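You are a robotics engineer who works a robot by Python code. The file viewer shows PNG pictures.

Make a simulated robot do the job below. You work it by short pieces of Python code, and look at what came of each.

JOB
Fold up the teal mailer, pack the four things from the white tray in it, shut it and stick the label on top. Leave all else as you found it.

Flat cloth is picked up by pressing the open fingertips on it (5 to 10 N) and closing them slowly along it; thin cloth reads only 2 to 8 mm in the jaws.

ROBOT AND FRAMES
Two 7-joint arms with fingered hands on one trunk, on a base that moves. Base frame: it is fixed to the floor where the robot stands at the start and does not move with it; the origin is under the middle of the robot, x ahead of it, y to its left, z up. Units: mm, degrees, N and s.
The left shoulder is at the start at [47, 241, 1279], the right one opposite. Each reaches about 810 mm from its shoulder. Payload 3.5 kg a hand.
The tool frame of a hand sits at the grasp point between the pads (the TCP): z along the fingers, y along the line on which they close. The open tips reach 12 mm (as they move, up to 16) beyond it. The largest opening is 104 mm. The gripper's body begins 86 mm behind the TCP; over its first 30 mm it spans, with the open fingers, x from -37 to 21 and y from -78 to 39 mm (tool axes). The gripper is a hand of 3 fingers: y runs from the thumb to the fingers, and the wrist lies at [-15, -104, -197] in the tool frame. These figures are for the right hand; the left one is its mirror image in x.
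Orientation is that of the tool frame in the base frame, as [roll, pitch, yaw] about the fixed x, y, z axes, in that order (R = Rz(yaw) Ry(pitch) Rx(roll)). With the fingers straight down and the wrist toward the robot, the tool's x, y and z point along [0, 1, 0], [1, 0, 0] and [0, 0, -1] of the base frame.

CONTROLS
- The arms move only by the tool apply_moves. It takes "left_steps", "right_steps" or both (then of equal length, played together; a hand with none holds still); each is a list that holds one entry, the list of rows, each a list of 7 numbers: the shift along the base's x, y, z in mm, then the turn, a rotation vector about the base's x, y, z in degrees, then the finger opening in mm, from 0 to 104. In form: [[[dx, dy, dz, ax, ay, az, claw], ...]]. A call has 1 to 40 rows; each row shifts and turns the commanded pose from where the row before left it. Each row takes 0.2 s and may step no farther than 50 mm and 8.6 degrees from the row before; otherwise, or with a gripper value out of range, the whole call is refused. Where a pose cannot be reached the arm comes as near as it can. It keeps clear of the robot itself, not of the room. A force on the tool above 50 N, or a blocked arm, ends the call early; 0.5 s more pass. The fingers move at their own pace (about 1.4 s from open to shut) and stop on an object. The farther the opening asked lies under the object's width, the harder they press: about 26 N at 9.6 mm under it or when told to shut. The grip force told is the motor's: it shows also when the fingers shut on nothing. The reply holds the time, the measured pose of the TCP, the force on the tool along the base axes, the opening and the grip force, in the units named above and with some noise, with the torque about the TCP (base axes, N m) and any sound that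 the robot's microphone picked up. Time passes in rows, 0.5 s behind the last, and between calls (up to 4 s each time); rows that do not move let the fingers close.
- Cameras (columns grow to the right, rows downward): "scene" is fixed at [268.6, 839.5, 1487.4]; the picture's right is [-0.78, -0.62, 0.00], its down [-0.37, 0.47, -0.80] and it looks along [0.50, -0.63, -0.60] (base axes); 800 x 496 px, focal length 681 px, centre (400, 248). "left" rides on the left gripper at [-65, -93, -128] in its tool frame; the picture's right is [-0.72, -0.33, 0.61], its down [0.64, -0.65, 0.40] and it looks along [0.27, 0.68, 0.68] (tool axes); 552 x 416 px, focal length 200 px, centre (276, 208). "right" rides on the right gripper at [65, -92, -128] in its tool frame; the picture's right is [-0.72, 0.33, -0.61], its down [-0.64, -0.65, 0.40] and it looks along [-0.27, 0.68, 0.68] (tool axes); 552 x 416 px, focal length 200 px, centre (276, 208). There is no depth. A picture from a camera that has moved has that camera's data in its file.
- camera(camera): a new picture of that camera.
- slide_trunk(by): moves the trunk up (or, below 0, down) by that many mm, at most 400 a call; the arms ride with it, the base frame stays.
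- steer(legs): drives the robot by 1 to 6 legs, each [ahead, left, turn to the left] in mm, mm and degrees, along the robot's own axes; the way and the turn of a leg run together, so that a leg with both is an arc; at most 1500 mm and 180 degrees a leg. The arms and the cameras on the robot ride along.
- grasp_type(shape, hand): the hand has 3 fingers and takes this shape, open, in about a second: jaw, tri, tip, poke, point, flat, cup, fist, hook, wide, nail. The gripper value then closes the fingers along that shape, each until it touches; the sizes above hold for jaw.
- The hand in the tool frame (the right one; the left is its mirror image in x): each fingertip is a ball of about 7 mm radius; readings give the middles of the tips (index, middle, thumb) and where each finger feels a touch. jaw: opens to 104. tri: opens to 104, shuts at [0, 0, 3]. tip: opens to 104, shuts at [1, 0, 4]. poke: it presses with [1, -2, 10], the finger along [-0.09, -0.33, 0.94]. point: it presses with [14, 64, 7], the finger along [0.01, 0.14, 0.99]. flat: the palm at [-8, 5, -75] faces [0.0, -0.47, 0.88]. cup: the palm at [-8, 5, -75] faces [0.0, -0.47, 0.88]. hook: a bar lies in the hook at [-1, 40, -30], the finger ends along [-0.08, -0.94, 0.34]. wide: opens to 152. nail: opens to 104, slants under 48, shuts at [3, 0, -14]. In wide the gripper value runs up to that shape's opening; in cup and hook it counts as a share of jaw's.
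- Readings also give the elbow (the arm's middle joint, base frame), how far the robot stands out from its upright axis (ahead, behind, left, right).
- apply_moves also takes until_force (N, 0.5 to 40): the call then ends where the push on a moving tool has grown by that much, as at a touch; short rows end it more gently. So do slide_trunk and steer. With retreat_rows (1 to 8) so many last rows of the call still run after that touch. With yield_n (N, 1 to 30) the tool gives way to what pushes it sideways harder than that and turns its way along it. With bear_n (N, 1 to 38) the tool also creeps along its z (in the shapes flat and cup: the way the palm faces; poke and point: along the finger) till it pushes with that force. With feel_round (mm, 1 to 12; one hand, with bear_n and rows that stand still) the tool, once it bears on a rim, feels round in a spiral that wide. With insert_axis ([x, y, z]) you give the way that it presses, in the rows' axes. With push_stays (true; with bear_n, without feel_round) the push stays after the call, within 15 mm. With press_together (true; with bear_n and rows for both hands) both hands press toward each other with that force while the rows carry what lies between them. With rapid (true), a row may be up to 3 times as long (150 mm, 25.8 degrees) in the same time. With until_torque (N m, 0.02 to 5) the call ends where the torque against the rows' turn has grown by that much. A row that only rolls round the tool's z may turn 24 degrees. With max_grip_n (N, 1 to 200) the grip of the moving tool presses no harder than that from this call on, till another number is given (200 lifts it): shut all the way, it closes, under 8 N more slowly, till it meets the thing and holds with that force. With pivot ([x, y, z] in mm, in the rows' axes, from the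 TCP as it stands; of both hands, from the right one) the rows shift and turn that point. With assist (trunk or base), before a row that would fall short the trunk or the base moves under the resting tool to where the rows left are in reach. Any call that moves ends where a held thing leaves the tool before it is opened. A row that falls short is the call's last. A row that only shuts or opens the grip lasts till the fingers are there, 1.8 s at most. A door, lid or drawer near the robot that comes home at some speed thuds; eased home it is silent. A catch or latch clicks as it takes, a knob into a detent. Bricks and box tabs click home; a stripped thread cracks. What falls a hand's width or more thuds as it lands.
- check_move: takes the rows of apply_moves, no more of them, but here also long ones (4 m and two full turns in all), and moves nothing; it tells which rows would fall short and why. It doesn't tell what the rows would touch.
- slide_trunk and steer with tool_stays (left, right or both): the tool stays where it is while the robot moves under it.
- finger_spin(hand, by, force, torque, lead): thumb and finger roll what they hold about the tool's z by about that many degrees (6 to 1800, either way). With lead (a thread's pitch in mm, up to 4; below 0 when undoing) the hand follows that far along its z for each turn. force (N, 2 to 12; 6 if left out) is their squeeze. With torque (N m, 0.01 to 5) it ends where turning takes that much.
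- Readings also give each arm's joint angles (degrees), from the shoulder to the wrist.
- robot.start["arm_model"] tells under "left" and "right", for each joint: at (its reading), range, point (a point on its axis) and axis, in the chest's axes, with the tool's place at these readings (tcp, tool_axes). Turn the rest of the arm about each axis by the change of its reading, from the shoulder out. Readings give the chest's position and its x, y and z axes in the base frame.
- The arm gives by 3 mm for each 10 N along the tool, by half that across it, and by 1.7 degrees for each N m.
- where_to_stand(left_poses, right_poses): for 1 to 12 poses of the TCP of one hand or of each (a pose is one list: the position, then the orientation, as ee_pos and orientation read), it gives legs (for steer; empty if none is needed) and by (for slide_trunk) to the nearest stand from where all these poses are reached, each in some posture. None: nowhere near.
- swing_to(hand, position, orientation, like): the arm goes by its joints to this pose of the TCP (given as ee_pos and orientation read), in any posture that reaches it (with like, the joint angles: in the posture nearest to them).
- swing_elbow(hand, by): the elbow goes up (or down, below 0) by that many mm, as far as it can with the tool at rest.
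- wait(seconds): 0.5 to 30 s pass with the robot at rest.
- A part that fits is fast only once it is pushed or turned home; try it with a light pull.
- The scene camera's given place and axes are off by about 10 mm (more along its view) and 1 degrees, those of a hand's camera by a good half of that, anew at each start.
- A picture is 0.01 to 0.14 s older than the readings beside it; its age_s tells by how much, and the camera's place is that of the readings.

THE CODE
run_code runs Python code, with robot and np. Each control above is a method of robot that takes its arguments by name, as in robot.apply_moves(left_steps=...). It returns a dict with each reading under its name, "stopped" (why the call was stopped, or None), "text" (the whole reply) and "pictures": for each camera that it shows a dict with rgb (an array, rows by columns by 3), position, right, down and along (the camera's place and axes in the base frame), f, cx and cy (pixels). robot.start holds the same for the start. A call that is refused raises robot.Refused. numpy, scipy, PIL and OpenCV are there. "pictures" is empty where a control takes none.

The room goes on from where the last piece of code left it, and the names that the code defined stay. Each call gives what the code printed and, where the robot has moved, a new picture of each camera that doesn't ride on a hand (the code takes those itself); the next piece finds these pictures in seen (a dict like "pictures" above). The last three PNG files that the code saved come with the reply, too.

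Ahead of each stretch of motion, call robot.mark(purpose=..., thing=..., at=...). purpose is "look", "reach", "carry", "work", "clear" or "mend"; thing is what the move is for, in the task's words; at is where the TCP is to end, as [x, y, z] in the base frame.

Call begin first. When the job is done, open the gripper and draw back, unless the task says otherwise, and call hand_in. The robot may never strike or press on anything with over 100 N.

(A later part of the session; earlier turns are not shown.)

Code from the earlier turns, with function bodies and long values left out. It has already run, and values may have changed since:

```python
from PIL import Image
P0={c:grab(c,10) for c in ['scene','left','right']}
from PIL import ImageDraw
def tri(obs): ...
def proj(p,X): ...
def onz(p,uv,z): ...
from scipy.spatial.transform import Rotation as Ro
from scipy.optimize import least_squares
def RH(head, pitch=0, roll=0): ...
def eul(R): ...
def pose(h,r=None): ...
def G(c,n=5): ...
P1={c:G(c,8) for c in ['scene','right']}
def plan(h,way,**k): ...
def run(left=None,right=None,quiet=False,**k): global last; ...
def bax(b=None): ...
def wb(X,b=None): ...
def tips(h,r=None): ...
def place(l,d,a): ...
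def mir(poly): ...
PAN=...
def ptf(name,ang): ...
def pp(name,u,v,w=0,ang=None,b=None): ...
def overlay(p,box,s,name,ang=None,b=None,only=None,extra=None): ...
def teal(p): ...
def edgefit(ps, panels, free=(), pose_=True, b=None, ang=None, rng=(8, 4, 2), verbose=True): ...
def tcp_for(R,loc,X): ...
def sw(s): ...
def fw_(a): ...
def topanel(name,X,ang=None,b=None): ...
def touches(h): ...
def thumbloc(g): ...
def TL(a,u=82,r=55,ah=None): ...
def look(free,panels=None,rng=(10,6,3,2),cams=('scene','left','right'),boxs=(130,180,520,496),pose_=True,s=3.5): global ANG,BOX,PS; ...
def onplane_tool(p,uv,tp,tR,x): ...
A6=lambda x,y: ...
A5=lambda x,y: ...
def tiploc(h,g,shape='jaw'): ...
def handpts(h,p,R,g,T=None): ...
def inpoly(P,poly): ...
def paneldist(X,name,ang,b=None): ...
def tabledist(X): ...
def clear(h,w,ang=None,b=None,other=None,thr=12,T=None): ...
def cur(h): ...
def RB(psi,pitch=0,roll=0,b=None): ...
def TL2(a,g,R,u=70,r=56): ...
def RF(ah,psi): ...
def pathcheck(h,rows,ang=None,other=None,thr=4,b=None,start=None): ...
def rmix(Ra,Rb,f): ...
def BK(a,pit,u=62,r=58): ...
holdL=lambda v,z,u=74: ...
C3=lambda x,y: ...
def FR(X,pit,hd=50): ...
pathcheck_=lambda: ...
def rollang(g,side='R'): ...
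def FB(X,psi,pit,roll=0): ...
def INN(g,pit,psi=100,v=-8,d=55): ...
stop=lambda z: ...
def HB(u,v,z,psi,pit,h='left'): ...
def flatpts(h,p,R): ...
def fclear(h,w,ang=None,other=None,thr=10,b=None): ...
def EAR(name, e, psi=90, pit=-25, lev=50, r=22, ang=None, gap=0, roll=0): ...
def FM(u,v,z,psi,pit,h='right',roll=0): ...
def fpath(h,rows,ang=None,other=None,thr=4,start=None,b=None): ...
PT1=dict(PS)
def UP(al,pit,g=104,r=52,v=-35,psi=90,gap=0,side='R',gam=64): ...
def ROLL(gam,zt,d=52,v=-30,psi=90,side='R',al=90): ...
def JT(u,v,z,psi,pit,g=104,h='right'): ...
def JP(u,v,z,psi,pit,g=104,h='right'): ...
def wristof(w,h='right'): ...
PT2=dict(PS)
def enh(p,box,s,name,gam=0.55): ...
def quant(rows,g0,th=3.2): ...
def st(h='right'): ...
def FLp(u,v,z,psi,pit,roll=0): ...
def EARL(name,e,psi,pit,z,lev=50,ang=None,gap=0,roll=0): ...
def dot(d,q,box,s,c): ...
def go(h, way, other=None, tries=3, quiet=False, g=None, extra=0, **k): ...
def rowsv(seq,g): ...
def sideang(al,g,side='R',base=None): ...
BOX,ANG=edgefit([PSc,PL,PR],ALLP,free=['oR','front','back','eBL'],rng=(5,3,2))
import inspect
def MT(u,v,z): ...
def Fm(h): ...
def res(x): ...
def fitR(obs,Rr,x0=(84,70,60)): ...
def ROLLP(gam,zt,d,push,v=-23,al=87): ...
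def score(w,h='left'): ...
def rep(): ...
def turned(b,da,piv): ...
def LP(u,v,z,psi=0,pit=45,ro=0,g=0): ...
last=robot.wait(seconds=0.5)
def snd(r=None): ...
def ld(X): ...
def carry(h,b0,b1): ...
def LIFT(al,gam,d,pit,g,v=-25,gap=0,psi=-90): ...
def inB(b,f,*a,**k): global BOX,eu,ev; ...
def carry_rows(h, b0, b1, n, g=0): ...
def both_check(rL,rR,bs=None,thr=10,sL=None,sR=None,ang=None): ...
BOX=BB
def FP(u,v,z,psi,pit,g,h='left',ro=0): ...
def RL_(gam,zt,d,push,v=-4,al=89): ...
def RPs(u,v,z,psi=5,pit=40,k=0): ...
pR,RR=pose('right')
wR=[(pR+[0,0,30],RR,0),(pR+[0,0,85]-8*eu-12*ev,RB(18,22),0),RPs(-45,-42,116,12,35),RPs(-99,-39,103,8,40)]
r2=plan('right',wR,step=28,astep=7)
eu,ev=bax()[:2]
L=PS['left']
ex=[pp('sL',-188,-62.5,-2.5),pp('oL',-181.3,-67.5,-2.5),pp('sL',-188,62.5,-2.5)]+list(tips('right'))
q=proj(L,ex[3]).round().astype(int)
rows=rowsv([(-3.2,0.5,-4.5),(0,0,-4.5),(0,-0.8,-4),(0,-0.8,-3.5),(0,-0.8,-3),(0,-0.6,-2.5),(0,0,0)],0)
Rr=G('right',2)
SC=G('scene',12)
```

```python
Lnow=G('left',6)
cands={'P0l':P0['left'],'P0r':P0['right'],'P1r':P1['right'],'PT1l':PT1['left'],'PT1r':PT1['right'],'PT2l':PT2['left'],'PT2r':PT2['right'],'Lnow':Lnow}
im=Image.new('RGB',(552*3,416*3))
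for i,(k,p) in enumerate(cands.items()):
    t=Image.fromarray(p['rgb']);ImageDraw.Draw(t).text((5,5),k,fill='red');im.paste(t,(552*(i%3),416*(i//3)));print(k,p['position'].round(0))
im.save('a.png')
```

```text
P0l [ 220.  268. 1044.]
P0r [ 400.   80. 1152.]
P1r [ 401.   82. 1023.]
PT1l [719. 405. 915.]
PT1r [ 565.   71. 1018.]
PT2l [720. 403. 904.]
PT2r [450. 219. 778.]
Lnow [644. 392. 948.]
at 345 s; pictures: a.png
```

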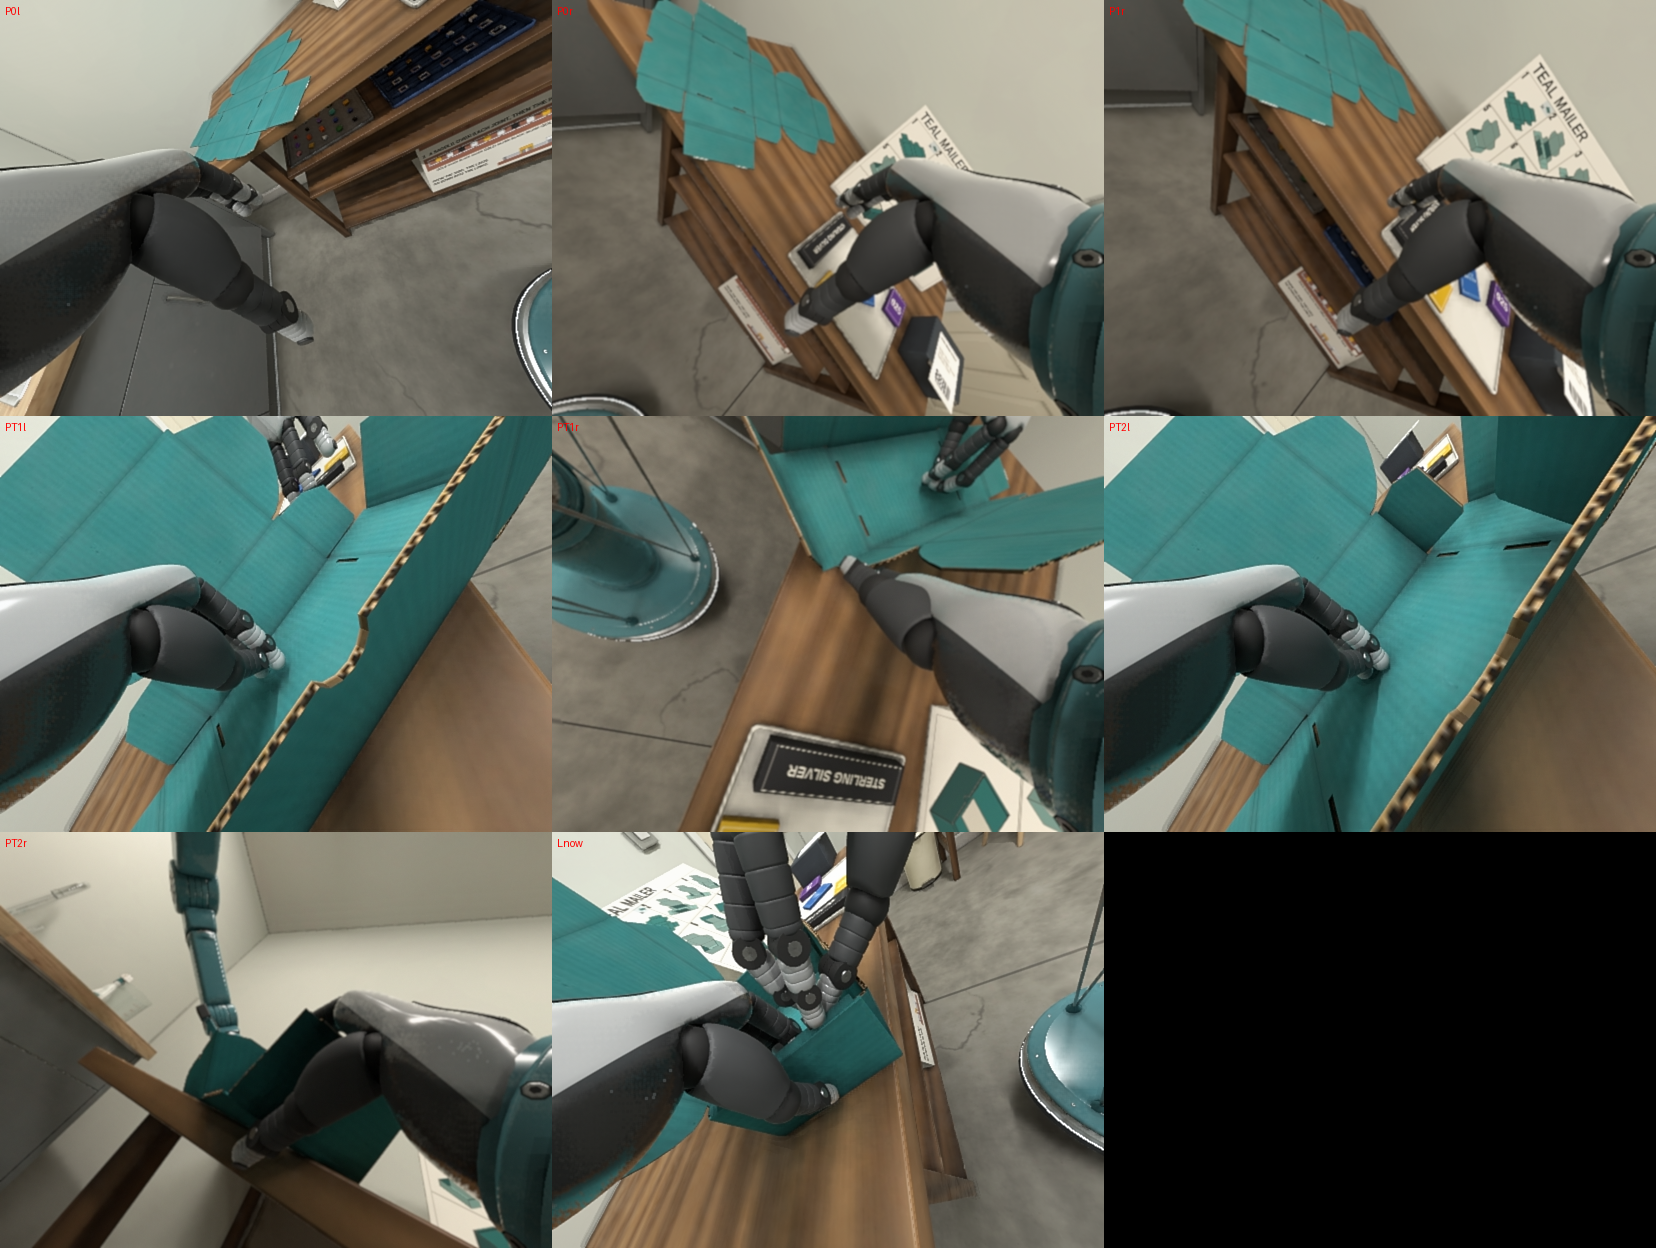

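```python
def z2(x,y): return (495+x/5.2,115+y/5.2)
def cub(x,z0):
    c=np.array([x[0],x[1],0]);e1=np.array([np.cos(np.radians(x[2])),np.sin(np.radians(x[2])),0]);e2=np.array([-e1[1],e1[0],0])
    return {(i,j,k):c+i*x[3]/2*e1+j*x[4]/2*e2+[0,0,z0+k*x[5]] for i in(-1,1) for j in(-1,1) for k in(0,1)}
def fitcub(obs,x0,z0):
    r=lambda x:np.concatenate([proj(p,cub(x,z0)[k])-np.array(q) for p,k,q in obs])
    s=least_squares(r,x0);print(s.x.round(1),'res',np.abs(s.fun).max().round(1));return s.x
S=SC;ZT=803.5
# i: +1 away from me, j: +1 to my left
OBS={'black':[(S,(1,1,1),z2(95,487)),(S,(1,-1,1),z2(194,455)),(S,(-1,-1,1),z2(538,698)),(S,(-1,1,1),z2(433,733)),(S,(1,1,0),z2(93,524)),(S,(-1,1,0),z2(432,771)),(S,(-1,-1,0),z2(536,731))],
'yellow':[(S,(1,1,1),z2(518,632)),(S,(1,-1,1),z2(668,567)),(S,(-1,-1,1),z2(788,648)),(S,(-1,1,1),z2(638,712)),(S,(-1,1,0),z2(637,723)),(S,(1,1,0),z2(518,642))],
'blue':[(S,(1,-1,1),z2(488,406)),(S,(-1,-1,1),z2(707,453)),(S,(-1,1,1),z2(683,532)),(S,(1,1,1),z2(455,483)),(S,(-1,1,0),z2(682,544)),(S,(1,1,0),z2(455,493))],
'purple':[(S,(1,1,1),z2(575,320)),(S,(1,-1,1),z2(680,280)),(S,(-1,-1,1),z2(821,357)),(S,(-1,1,1),z2(718,399)),(S,(1,1,0),z2(573,348)),(S,(-1,1,0),z2(716,428)),(S,(-1,-1,0),z2(817,385))]}
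IT={}
for k,o in OBS.items():
    c=onz(S,np.mean([q for _,_,q in o[:4]],0),815);print(k,end=' ');IT[k]=fitcub(o,[c[0],c[1],-15,80,50,12],ZT)
print('tray',end=' ');TRAY=fitcub([(S,(1,1,1),z2(55,503)),(S,(1,1,0),z2(57,530)),(S,(-1,1,1),z2(463,800)),(S,(-1,1,0),z2(463,818)),(S,(1,-1,1),z2(690,272))],[630,-200,-18,200,300,10],800.8)
print('disp',end=' ');DISP=fitcub([(S,(1,1,1),z2(778,115)),(S,(1,-1,1),z2(1000,50)),(S,(-1,-1,1),z2(1222,165)),(S,(-1,1,1),z2(988,238)),(S,(1,1,0),z2(738,275)),(S,(-1,1,0),z2(944,406))],[560,-480,-18,130,110,80],800.8)
zt=800.8+DISP[5]
LAB=[onz(S,z2(*q),zt+2) for q in ((866,125),(1017,82),(1261,215),(1111,266))];print(np.round(LAB),[round(np.linalg.norm(LAB[i]-LAB[i-1])) for i in range(4)])
def drawc(p,box,s,name,items,gam=0.8):
    enh(p,box,s,name,gam);im=Image.open(name);d=ImageDraw.Draw(im)
    for x,z0 in items:
        C=cub(x,z0)
        for a in C:
            for b in C:
                if sum(i!=j for i,j in zip(a,b))==1 and a<b and min((C[a]-p['position'])@p['along'],(C[b]-p['position'])@p['along'])>15: d.line([tuple((proj(p,C[a])-box[:2])*s),tuple((proj(p,C[b])-box[:2])*s)],fill='red')
    im.save(name)
its=[(x,ZT) for x in IT.values()]+[(TRAY,800.8),(DISP,800.8)]
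drawc(PT1['right'],(140,280,400,416),5,'a.png',its);drawc(P1['right'],(260,180,520,416),4,'l.png',its);drawc(S,(495,115,745,285),5.2,'r.png',its)
```

```text
black [667.6 -80.1 -19.3 166.3  44.3  13.9] res 0.9
yellow [ 570.7 -139.9  -19.    52.9   70.     4.2] res 0.4
blue [ 634.2 -222.2   15.4   78.2   56.2    4.4] res 0.3
purple [ 635.4 -321.1  -17.4   67.8   56.    11.7] res 0.5
tray [ 621.4 -198.9  -18.5  194.5  315.     8.3] res 0.8
disp [ 579.7 -434.2  -23.1  105.8  118.    69.9] res 0.7
[[ 621. -410.  873.]
 [ 590. -483.  873.]
 [ 484. -434.  873.]
 [ 513. -362.  873.]] [118, 79, 116, 78]
at 345 s; pictures: a.png, l.png, r.png
```

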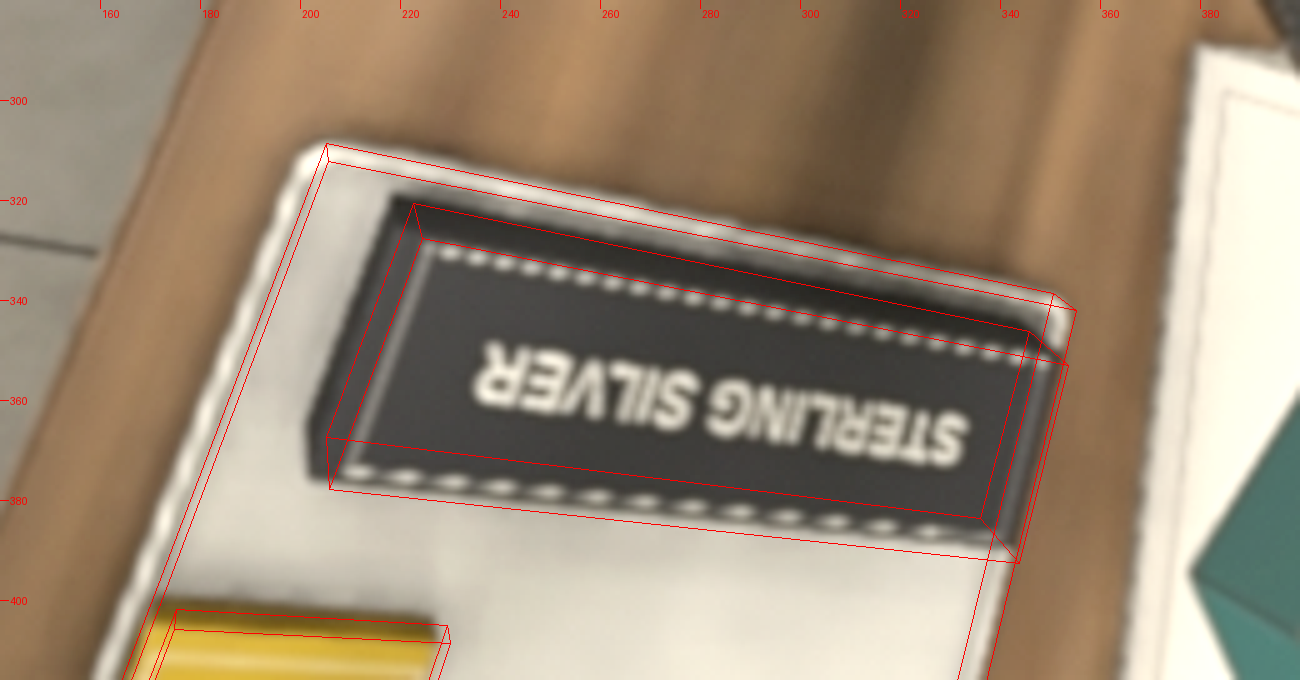

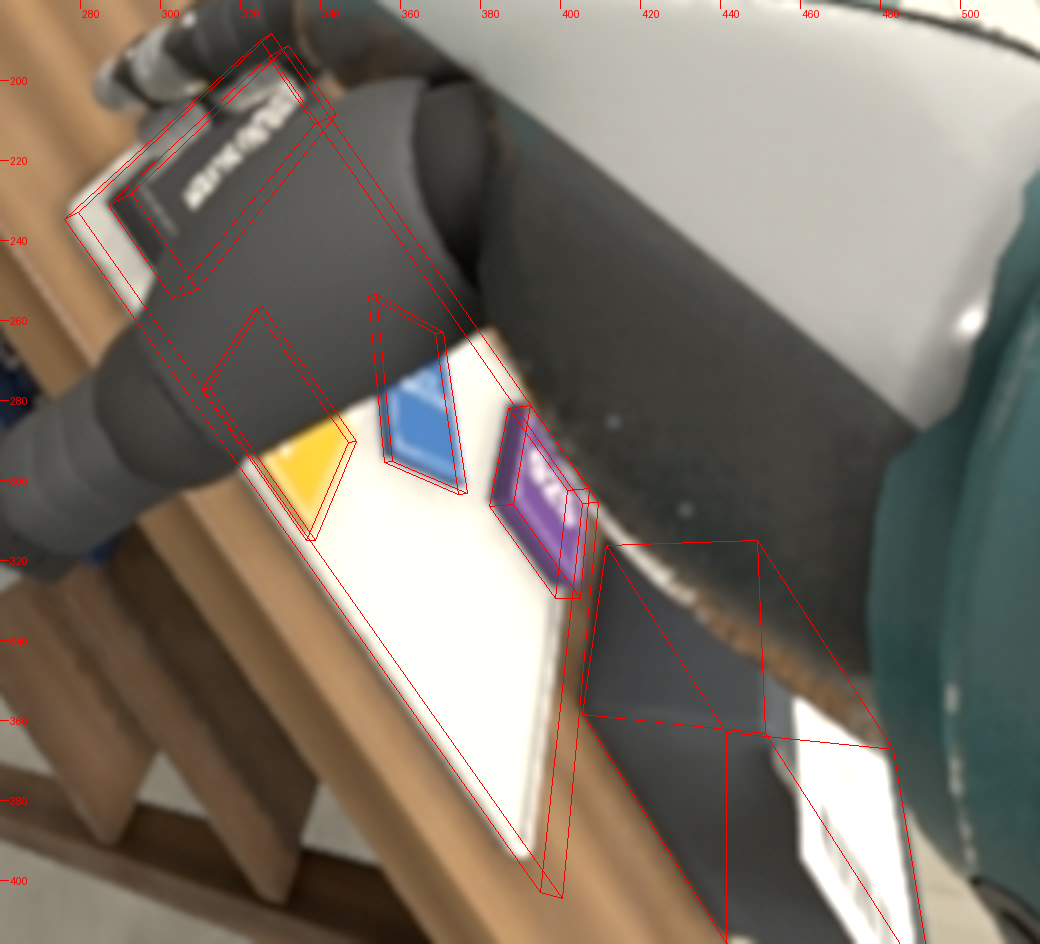

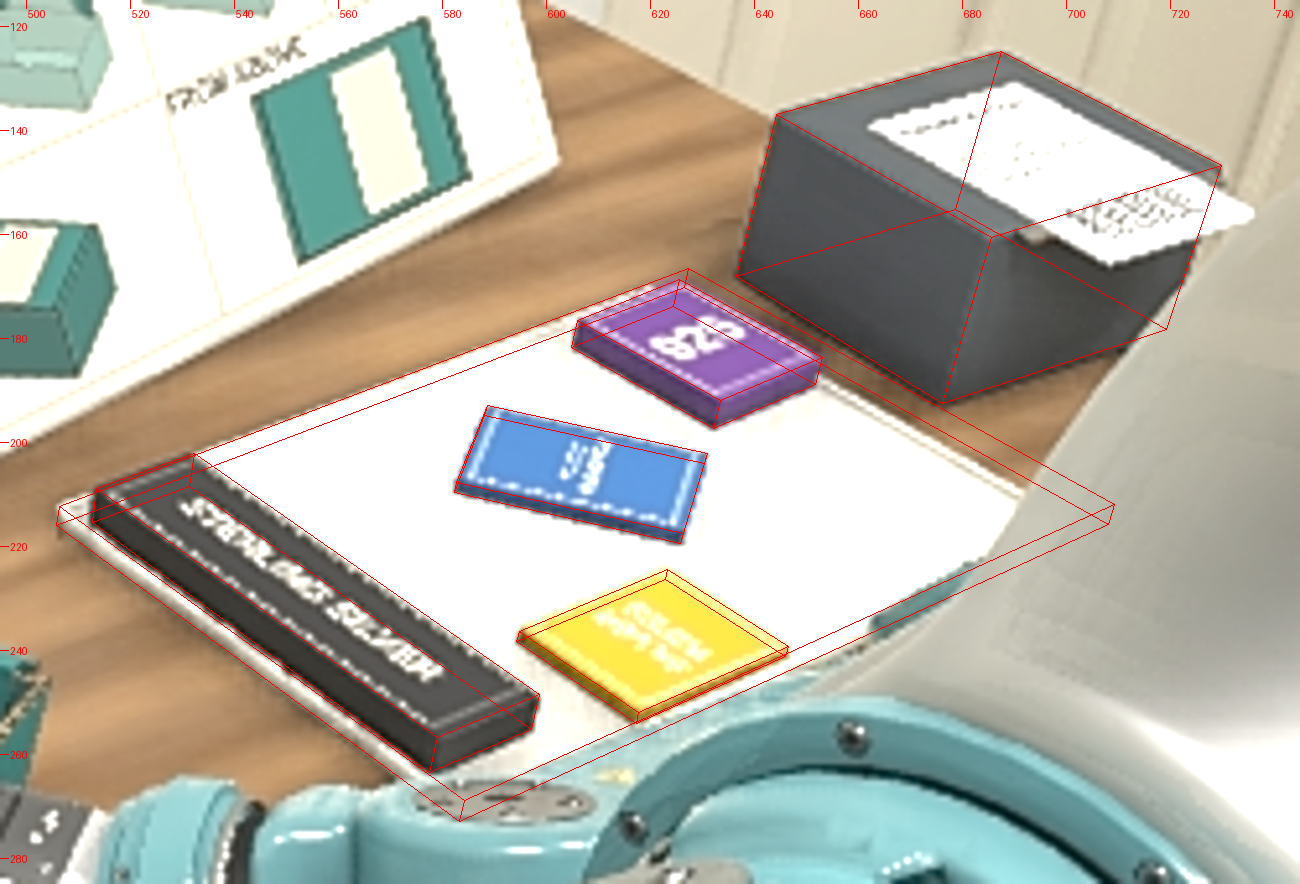

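```python
ANG.update(sL=90,iL=90,oL=90,eFL=90,eBL=90)
look(('front','back'),panels=['base','front','back','lid','tuck','wL','wR','oR','oL'],rng=(4,3,2),boxs=(280,200,540,420),s=5)
eu,ev=bax()[:2]
BC=place(305,112,-13);BCc=place(305,112,-13)
# command 5 degrees more, about the pinch, for the lag seen before
pLt=carry('left',BOX,BC)[0];BCc=turned(BC,-5,pLt)
rL,bs=carry_rows('left',BOX,BCc,8)
def IP(x,z,head,g,dl=(0,0),pit=0):
    e1=np.array([np.cos(np.radians(x[2])),np.sin(np.radians(x[2])),0]);e2=np.array([-e1[1],e1[0],0])
    return (np.array([x[0],x[1],z])+dl[0]*e1+dl[1]*e2,RH(head,pit),g)
pR,RR=pose('right');hv=IP(IT['black'],875,70.7,62)
wR=[(pR-6*ev+[0,0,36],RR,0),(pR+70*eu-25*ev+[0,0,58],RH(28,28),30),(np.array([665,20,925.]),RH(58,6),62),hv]
rR=quant(plan('right',wR,step=36,astep=7),0);rR[-1][6]=62.
rL=[[0]*7]*3+rL;bs=[BOX]*3+bs;n=max(len(rL),len(rR));rL+=[[0]*7]*(n-len(rL));bs+=[bs[-1]]*(n-len(bs));rR+=[[0]*6+[62.]]*(n-len(rR))
pr,Rr_=pR,RR;pl,Rl=pose('left')
for i,(a,b) in enumerate(zip(rL,rR)):
    pl=pl+a[:3];Rl=Ro.from_rotvec(a[3:6],degrees=True).as_matrix()@Rl;pr=pr+b[:3];Rr_=Ro.from_rotvec(b[3:6],degrees=True).as_matrix()@Rr_
    s=clear('right',(pr,Rr_,b[6]),b=bs[i],other=(pl,Rl,8),thr=16)
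    if s: print(i+1,s)
rR[0][2]+=8
print(n,robot.check_move(left_steps=[rL],right_steps=[rR])['text'])
```

```text
edgefit [731.7 202.6 803.3] 6.16 {'front': np.float64(86.1), 'back': np.float64(87.3)} n [243, 153, 225] med 0.57
13 every row is in reach
left fingertips at the last pose, as now bent (base frame): [[762.0, 323.0, 830.0], [778.0, 316.0, 829.0], [775.0, 344.0, 829.0]]
right fingertips at the last pose, as now bent (base frame): [[665.0, -72.0, 869.0], [681.0, -80.0, 870.0], [669.0, -82.0, 872.0]]
at 345 s; pictures: scene, a.png, l.png, r.png
```

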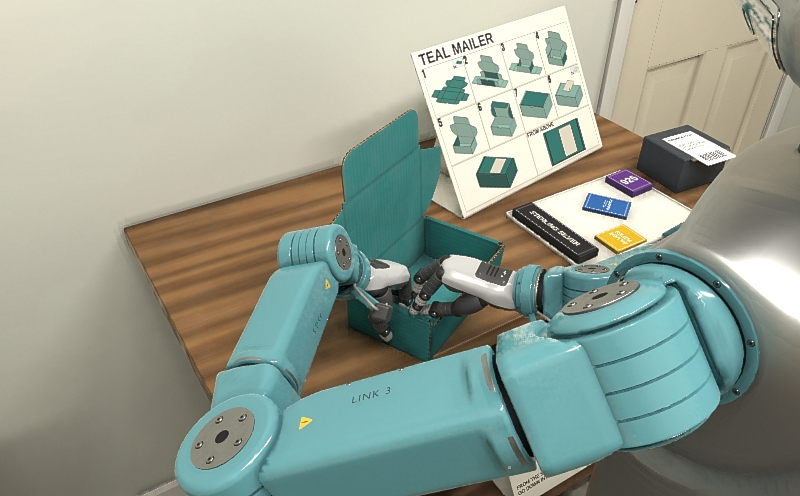

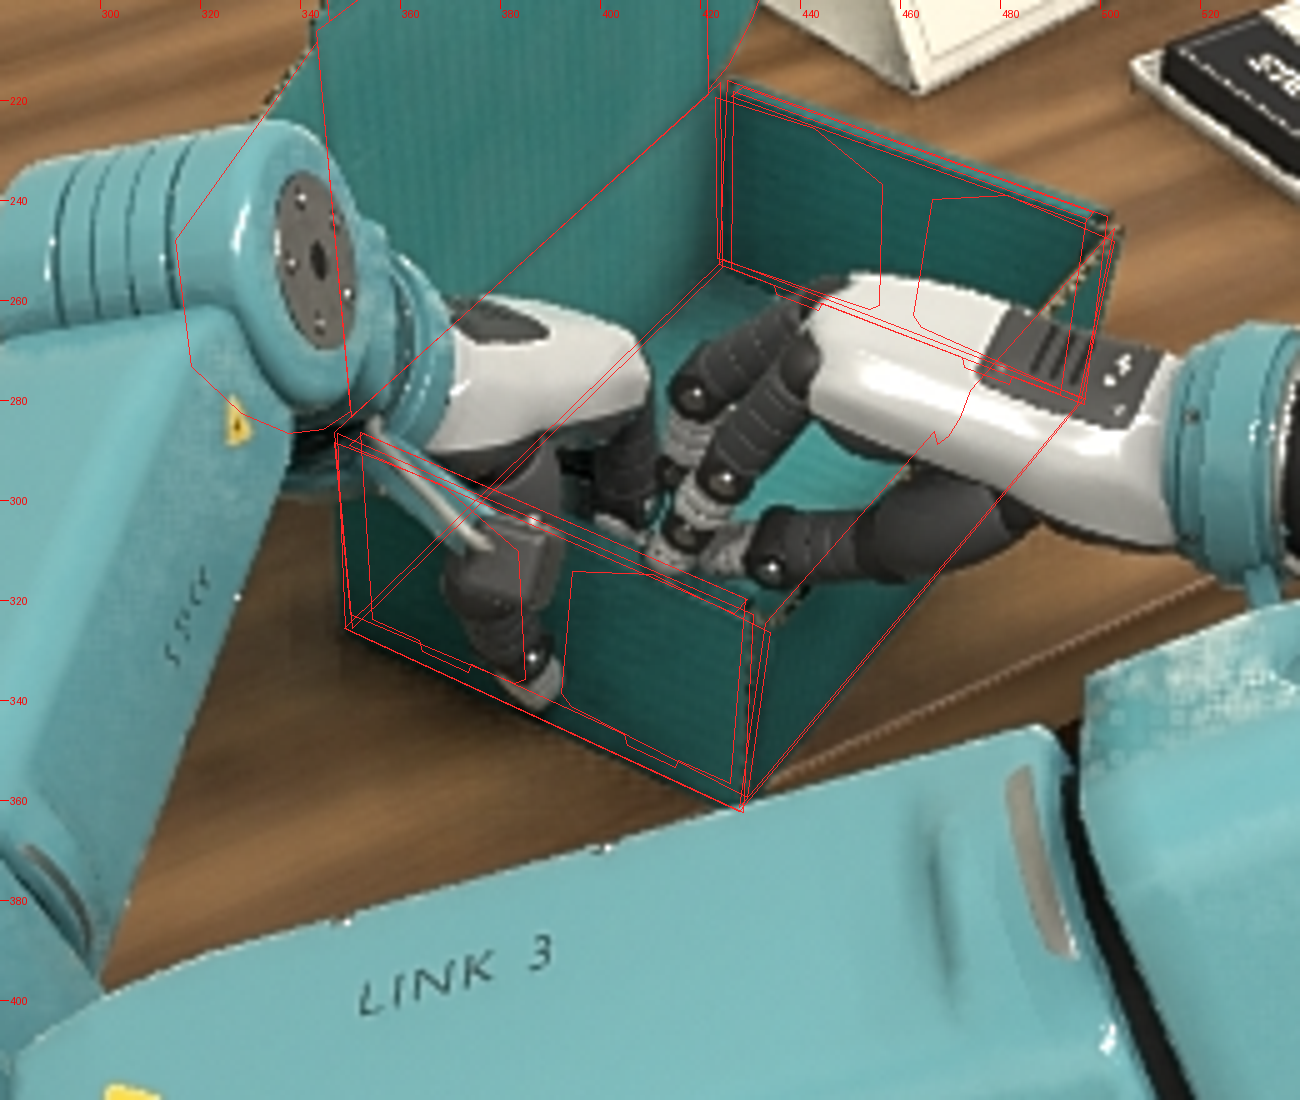

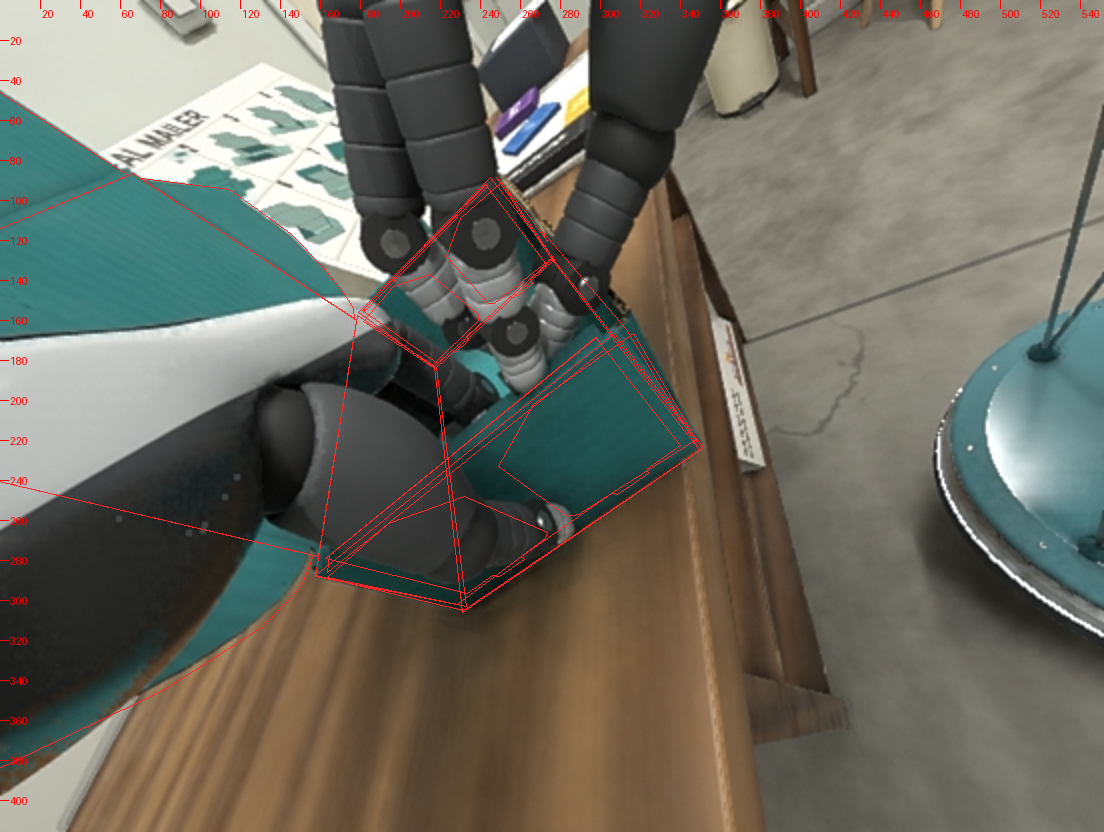

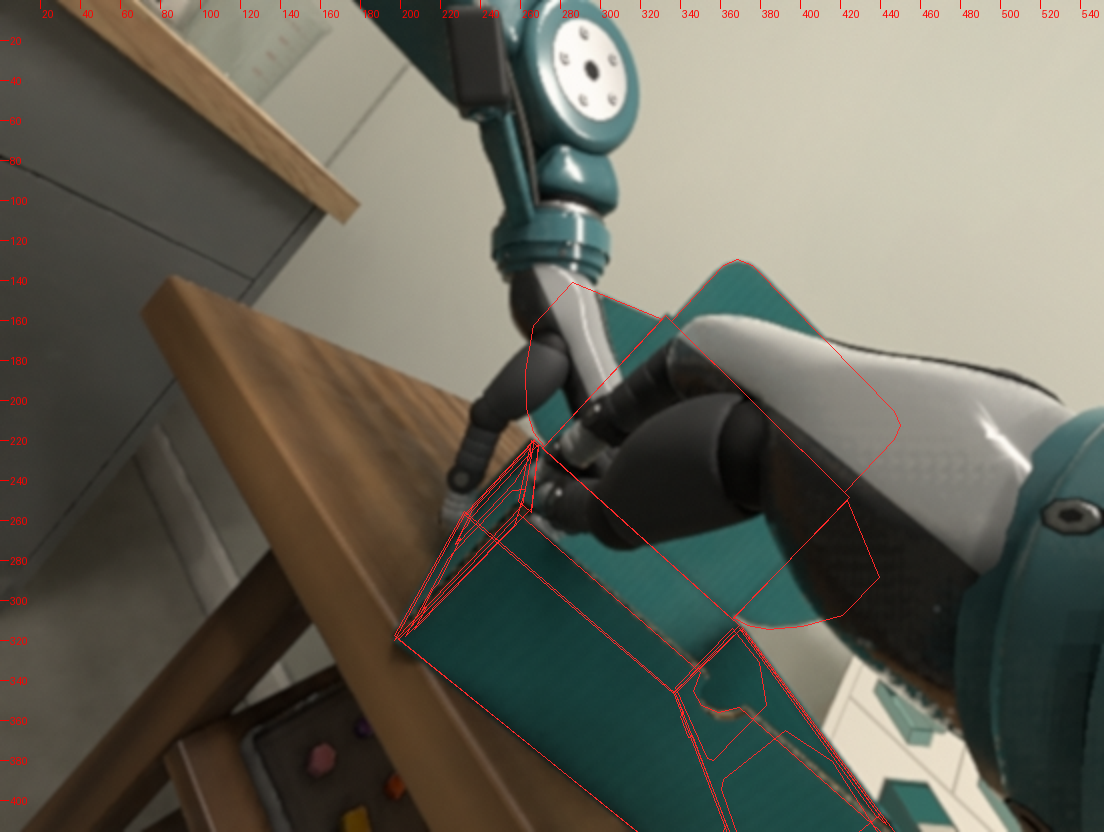

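```python
robot.mark(purpose='reach',thing='black case in the white tray (left hand squares the teal mailer)',at=list(map(float,hv[0])))
run(left=rL,right=rR,quiet=True,max_grip_n=18);print(last['stopped']);rep()
BOX=BC
look(('front','back'),panels=['base','front','back','lid','tuck','wL','wR','oR','oL'],rng=(14,8,4,2),boxs=(240,90,700,400),s=2.8,cams=('scene','left'))
eu,ev=bax()[:2];st('left');print(ld(BOX['c']),pose('right')[0],eul(pose('right')[1]),last['right_fingertips'])
drawc(PS['right'],(100,100,552,416),2.8,'r.png',its)
```

```text
None
['time_s: 349.1']
edgefit [747.7 229.2 803.3] -16.37 {'front': np.float64(86.8), 'back': np.float64(87.0)} n [217, 191] med 0.52
[array([-96.4, -11.3,  27.2]), array([-95. ,   5.6,  27.8]), array([-114. ,   -6.1,   27.5])] [[-5.6, 5.3, 3.1], [11.4, 5.3, 2.9], [-0.2, -4.8, 2.9]] grip 18.5 [[-5.6, 8.6, 3.6], [11.2, 10.1, 2.0], [-0.5, -9.0, 1.7]] F [ 0.7  0.2 -0.2]
[309. 105.] [668.1 -79.7 874.6] [-179.1, 0.3, 160.5] [[5.5, 38.1, 3.7], [-10.3, 38.1, 3.8], [0.2, -37.7, 3.1]]
at 349 s; pictures: scene, a.png, l.png, r.png
```

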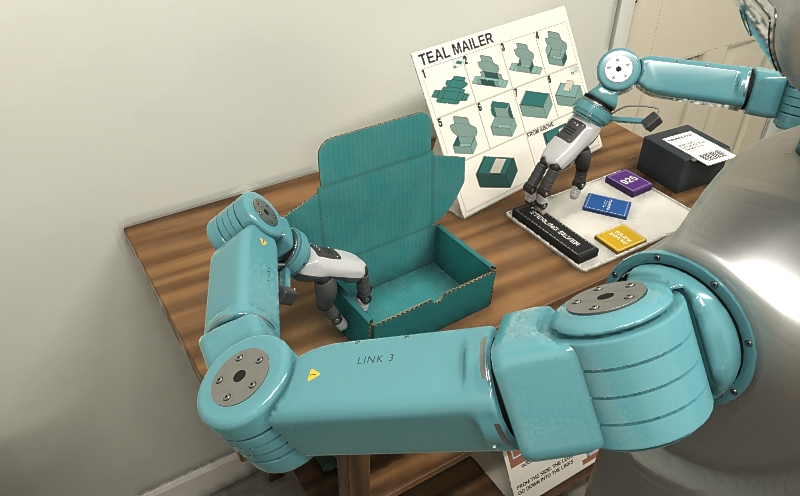

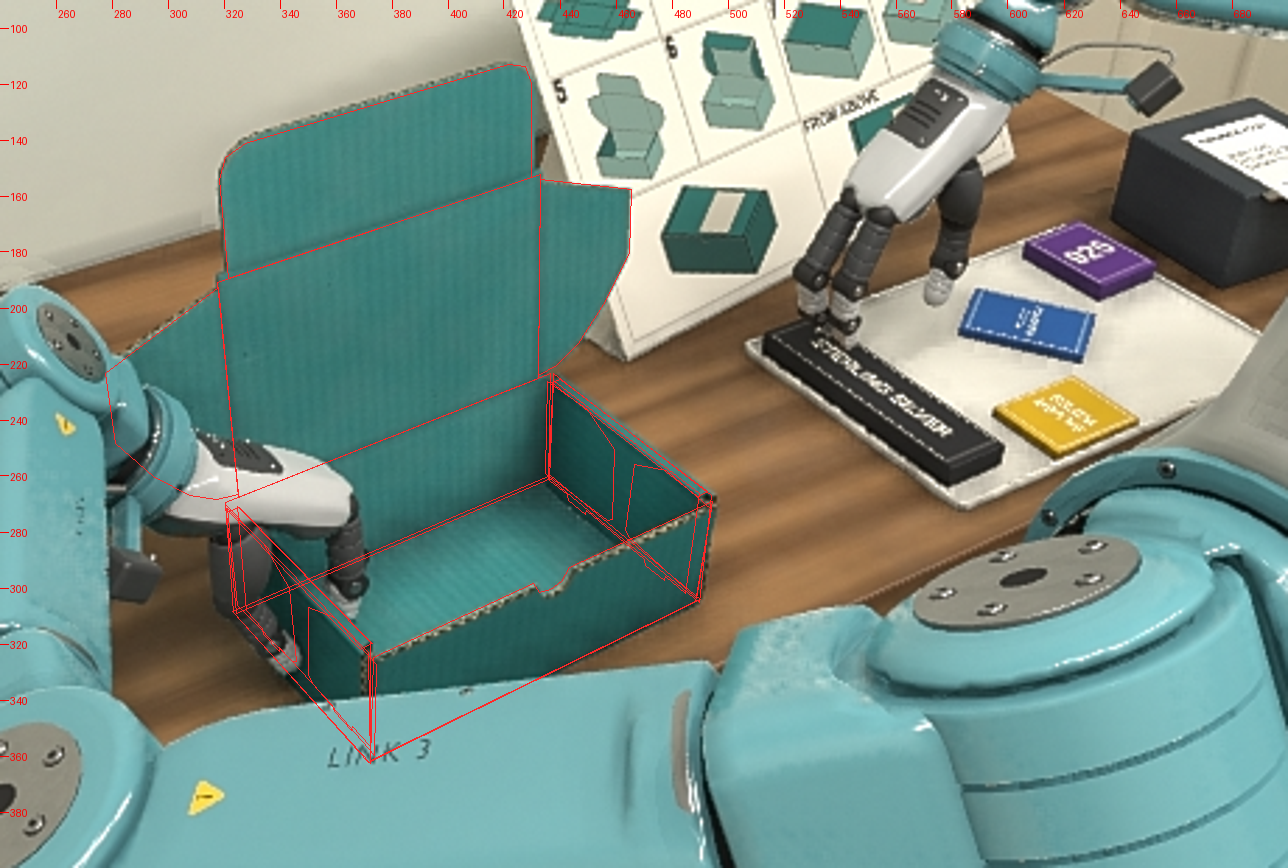

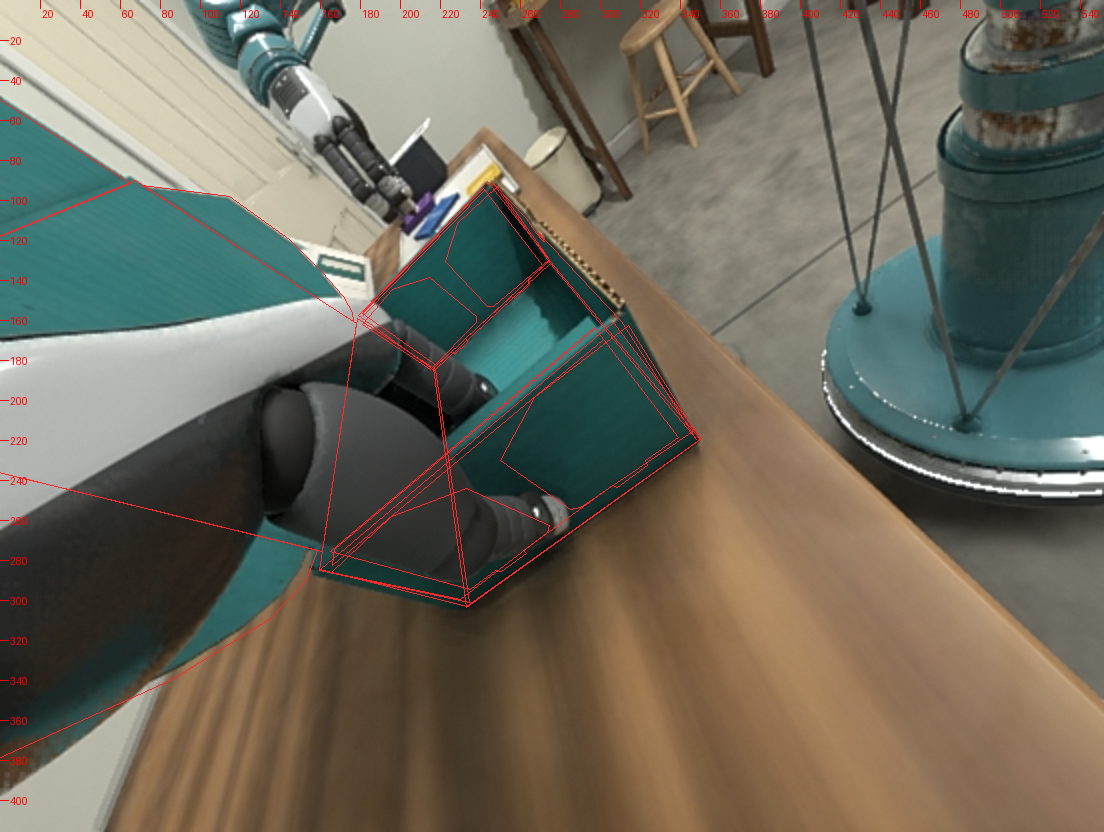

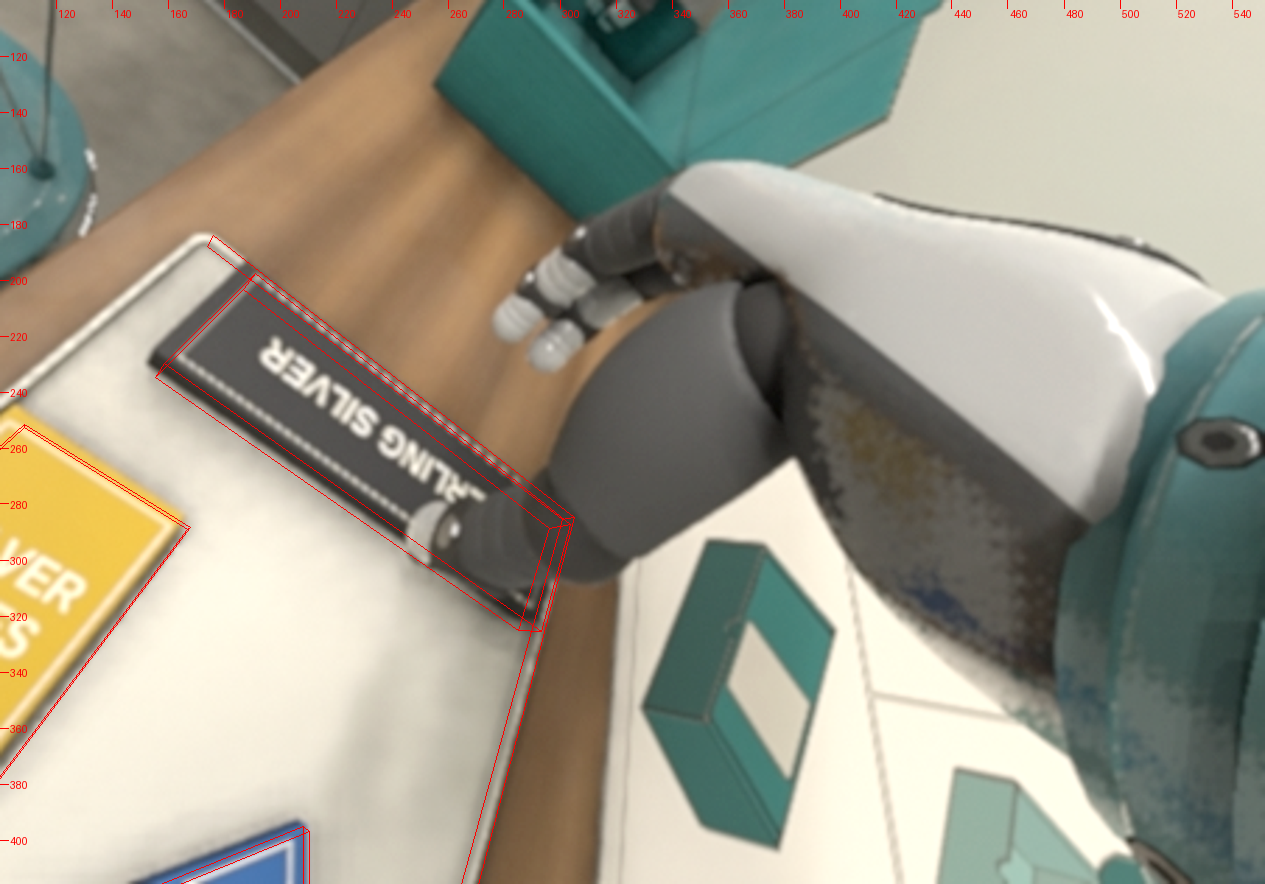

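```python
RT=G('right',5)
enh(RT,(60,170,320,416),4.5,'r.png',0.7)
def z3(x,y): return (100+x/2.8,100+y/2.8)
O2={'black':[(RT,(-1,1,1),z3(248,264)),(RT,(-1,-1,0),z3(150,364))],'yellow':[(RT,(-1,1,1),z3(15,408)),(RT,(1,1,1),z3(183,516))],'blue':[(RT,(1,1,1),z3(298,822))],'purple':[]}
def fitall(O2,z0=None):
    names=list(IT)
    def r(x):
        return np.concatenate([proj(p,cub(x[1+6*i:7+6*i],x[0] if z0 is None else z0)[k])-np.array(q) for i,n in enumerate(names) for p,k,q in OBS[n]+O2[n]])
    s=least_squares(r,np.r_[804,np.concatenate([IT[n] for n in names])]);print('floor',s.x[0].round(1),'res',np.abs(s.fun).max().round(1),s.fun.std().round(2))
    for i,n in enumerate(names): print(n,s.x[1+6*i:7+6*i].round(1))
    return s.x[0],{n:s.x[1+6*i:7+6*i] for i,n in enumerate(names)}
ZT2,IT2=fitall(O2)
print(proj(RT,np.array(tips('right'))).round(1))
```

```text
floor 805.3 res 1.8 0.55
black [665.8 -77.7 -19.3 167.7  43.8  13.5]
yellow [ 568.4 -136.1  -18.9   53.    67.5    4.9]
blue [ 633.3 -221.5   16.5   76.3   58.1    2.5]
purple [ 634.5 -318.   -17.4   67.7   55.9   11.7]
[[284.4 216.8]
 [295.5 226.9]
 [257.5 291.8]]
at 349 s; pictures: r.png
```

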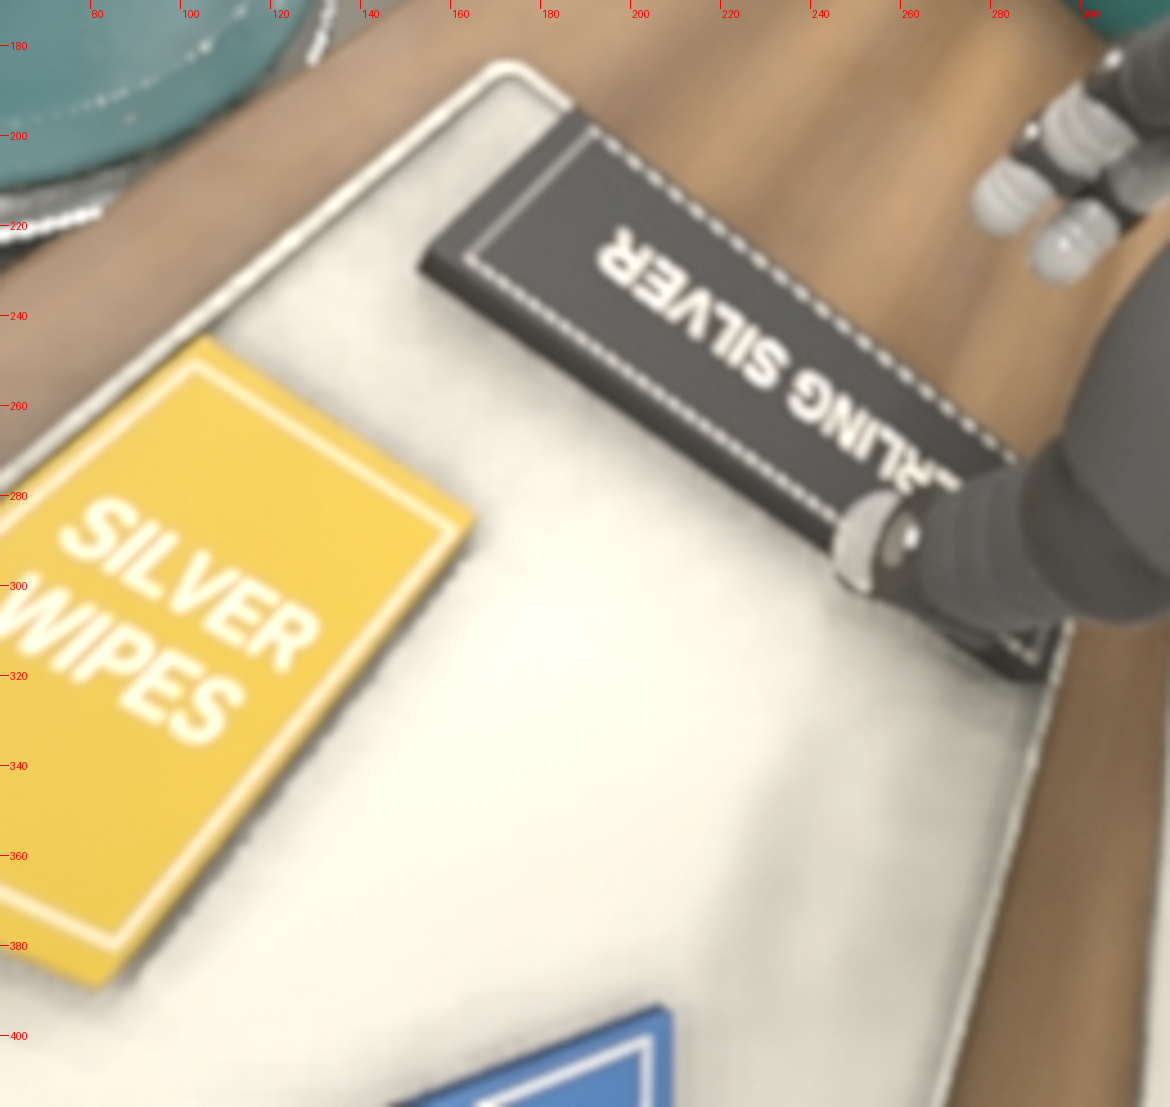

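```python
import inspect
look(None)
enh(PS['scene'],(0,0,800,496),2,'a.png',0.8)
drawc(PS['right'],(0,0,552,416),2.5,'r.png',[(x,ZT2) for x in (IT2.values() if isinstance(IT2,dict) else IT2)])
print(IT,IT2,ZT2)
print(last['text'])
print(PAN)
```

```text
{'black': array([667.62307809, -80.09771702, -19.32270619, 166.29572225,  44.26815655,  13.8589501 ]), 'yellow': array([ 570.71797829, -139.88121239,  -19.00681356,   52.86612961,   70.02700047,    4.16155731]), 'blue': array([ 634.23552163, -222.17238892,   15.43938794,   78.15366456,   56.15631741,    4.38755478]), 'purple': array([ 635.43263717, -321.14839492,  -17.35869815,   67.83522187,   56.02534357,   11.69908945])} {'black': array([665.83065783, -77.70171462, -19.25818851, 167.7285707 ,  43.76664697,  13.53177846]), 'yellow': array([ 568.39121188, -136.08644591,  -18.93242118,   53.01821421,   67.50043869,    4.93871056]), 'blue': array([ 633.25357336, -221.4638258 ,   16.49219628,   76.27808655,   58.093708  ,    2.45136448]), 'purple': array([ 634.46185668, -317.99425076,  -17.3586989 ,   67.65191257,   55.87394733,   11.66747577])} 805.3438235358547
time_s: 349.1
left_ee_pos: [772.1, 331.7, 833.1]
left_orientation: [176.0, 3.7, -16.4]
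left_ft_force: [0.0, -0.7, -0.2]
left_ft_torque: [0.01, -0.02, 0.05]
left_grip_width: 6.3
left_grip_force: 18.5
left_shape: wide
left_fingertips: [[-5.6, 8.6, 3.6], [11.2, 10.1, 2.0], [-0.5, -9.0, 1.7]]
left_touch: [[-5.6, 5.3, 3.1], [11.4, 5.3, 2.9], [-0.2, -4.8, 2.9]]
left_joint angles: [67.8, 38.6, -59.1, 75.2, -77.3, 77.7, 113.5]
left_elbow: [608.2, 603.5, 1022.0]
right_ee_pos: [668.1, -79.7, 874.6]
right_orientation: [-179.1, 0.3, 160.5]
right_ft_force: [0.3, 0.1, -0.2]
right_ft_torque: [0.03, 0.01, 0.01]
right_grip_width: 59.9
right_grip_force: 0.2
right_shape: jaw
right_fingertips: [[5.5, 38.1, 3.7], [-10.3, 38.1, 3.8], [0.2, -37.7, 3.1]]
right_joint angles: [77.5, 55.1, -70.9, 89.6, 106.6, -68.1, -56.9]
right_elbow: [375.7, -244.7, 1078.1]
left joints allow a turn about the tool's z of: [300.0, -40.0]
right joints allow a turn about the tool's z of: [200.0, -130.0]
trunk travel left (down, up): [-244.0, 510.0]
robot x, y, heading: [218.1, 272.3, -12.9]
stands out: [609.0, 240.0, 485.0, 543.0]
chest position: [284.4, 259.7, 1149.5]
chest axes: [[0.9597, -0.2184, -0.177], [0.2219, 0.9751, 0.0], [0.1726, -0.0393, 0.9842]]
{'base': (None, None, None, [(-107.5, -67), (107.5, -67), (107.5, 67), (-107.5, 67)]), 'front': ('base', (0, -67), (-1, 0, 0), [(-105.3, -67), (105.3, -67), (105.3, -138.5), (11, -138.5), (7, -131), (0, -129), (-7, -131), (-11, -138.5), (-105.3, -138.5)]), 'back': ('base', (0, 67), (1, 0, 0), [(-105.3, 67), (105.3, 67), (105.3, 140), (-105.3, 140)]), 'eFR': ('front', (105.3, 0), (0, -1, 0), [(105.3, -71), (163, -71), (166.7, -74), (166.7, -121.5), (142, -134.8), (105.3, -134.8)]), 'eFL': ('front', (-105.3, 0), (0, 1, 0), [(-105.3, -71), (-163, -71), (-166.7, -74), (-166.7, -121.5), (-142, -134.8), (-105.3, -134.8)]), 'eBR': ('back', (105.3, 0), (0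, -1, 0), [(105.3, 71), (163, 71), (166.7, 74), (166.7, 121.5), (142, 134.8), (105.3, 134.8)]), 'eBL': ('back', (-105.3, 0), (0, 1, 0), [(-105.3, 71), (-163, 71), (-166.7, 74), (-166.7, 121.5), (-142, 134.8), (-105.3, 134.8)]), 'oR': ('base', (107.5, 0), (0, -1, 0), [(107.5, -67.5), (181.3, -67.5), (181.3, 67.5), (107.5, 67.5)]), 'oL': ('base', (-107.5, 0), (0, 1, 0), [(-107.5, -67.5), (-181.3, -67.5), (-181.3, 67.5), (-107.5, 67.5)]), 'sR': ('oR', (181.3, 0), (0, -1, 0), [(181.3, -62.5), (188, -62.5), (188, 62.5), (181.3, 62.5)]), 'sL': ('oL', (-181.3, 0), (0, 1, 0), [(-181.3, -62.5), (-188, -62.5), (-188, 62.5), (-181.3, 62.5)]), 'iR': ('sR', (188, 0), (0, -1, 0), [(188, -62.5), (258, -60.7), (258, -44), (261.5, -43), (261.5, -27), (258, -26), (258, 26), (261.5, 27), (261.5, 43), (258, 44), (258, 60.7), (188, 62.5)]), 'iL': ('sL', (-188, 0), (0, 1, 0), [(-188, -62.5), (-258, -60.7), (-258, -44), (-261.5, -43), (-261.5, -27), (-258, -26), (-258, 26), (-261.5, 27), (-261.5, 43), (-258, 44), (-258, 60.7), (-188, 62.5)]), 'lid': ('back', (0, 140), (1, 0, 0), [(-97.3, 140), (97.3, 140), (97.3, 267), (-97.3, 267)]), 'wR': ('lid', (97.3, 0), (0, -1, 0), [(97.3, 142), (110, 144), (125, 153), (143, 172), (160.5, 199), (160.5, 239), (97.3, 264)]), 'wL': ('lid', (-97.3, 0), (0, 1, 0), [(-97.3, 142), (-110, 144), (-125, 153), (-143, 172), (-160.5, 199), (-160.5, 239), (-97.3, 264)]), 'tuck': ('lid', (0, 267), (1, 0, 0), [(-91.5, 267), (91.5, 267), (91, 320), (87, 330), (76, 334), (-76, 334), (-87, 330), (-91, 320)])}
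at 349 s; pictures: l.png, a.png, r.png
```

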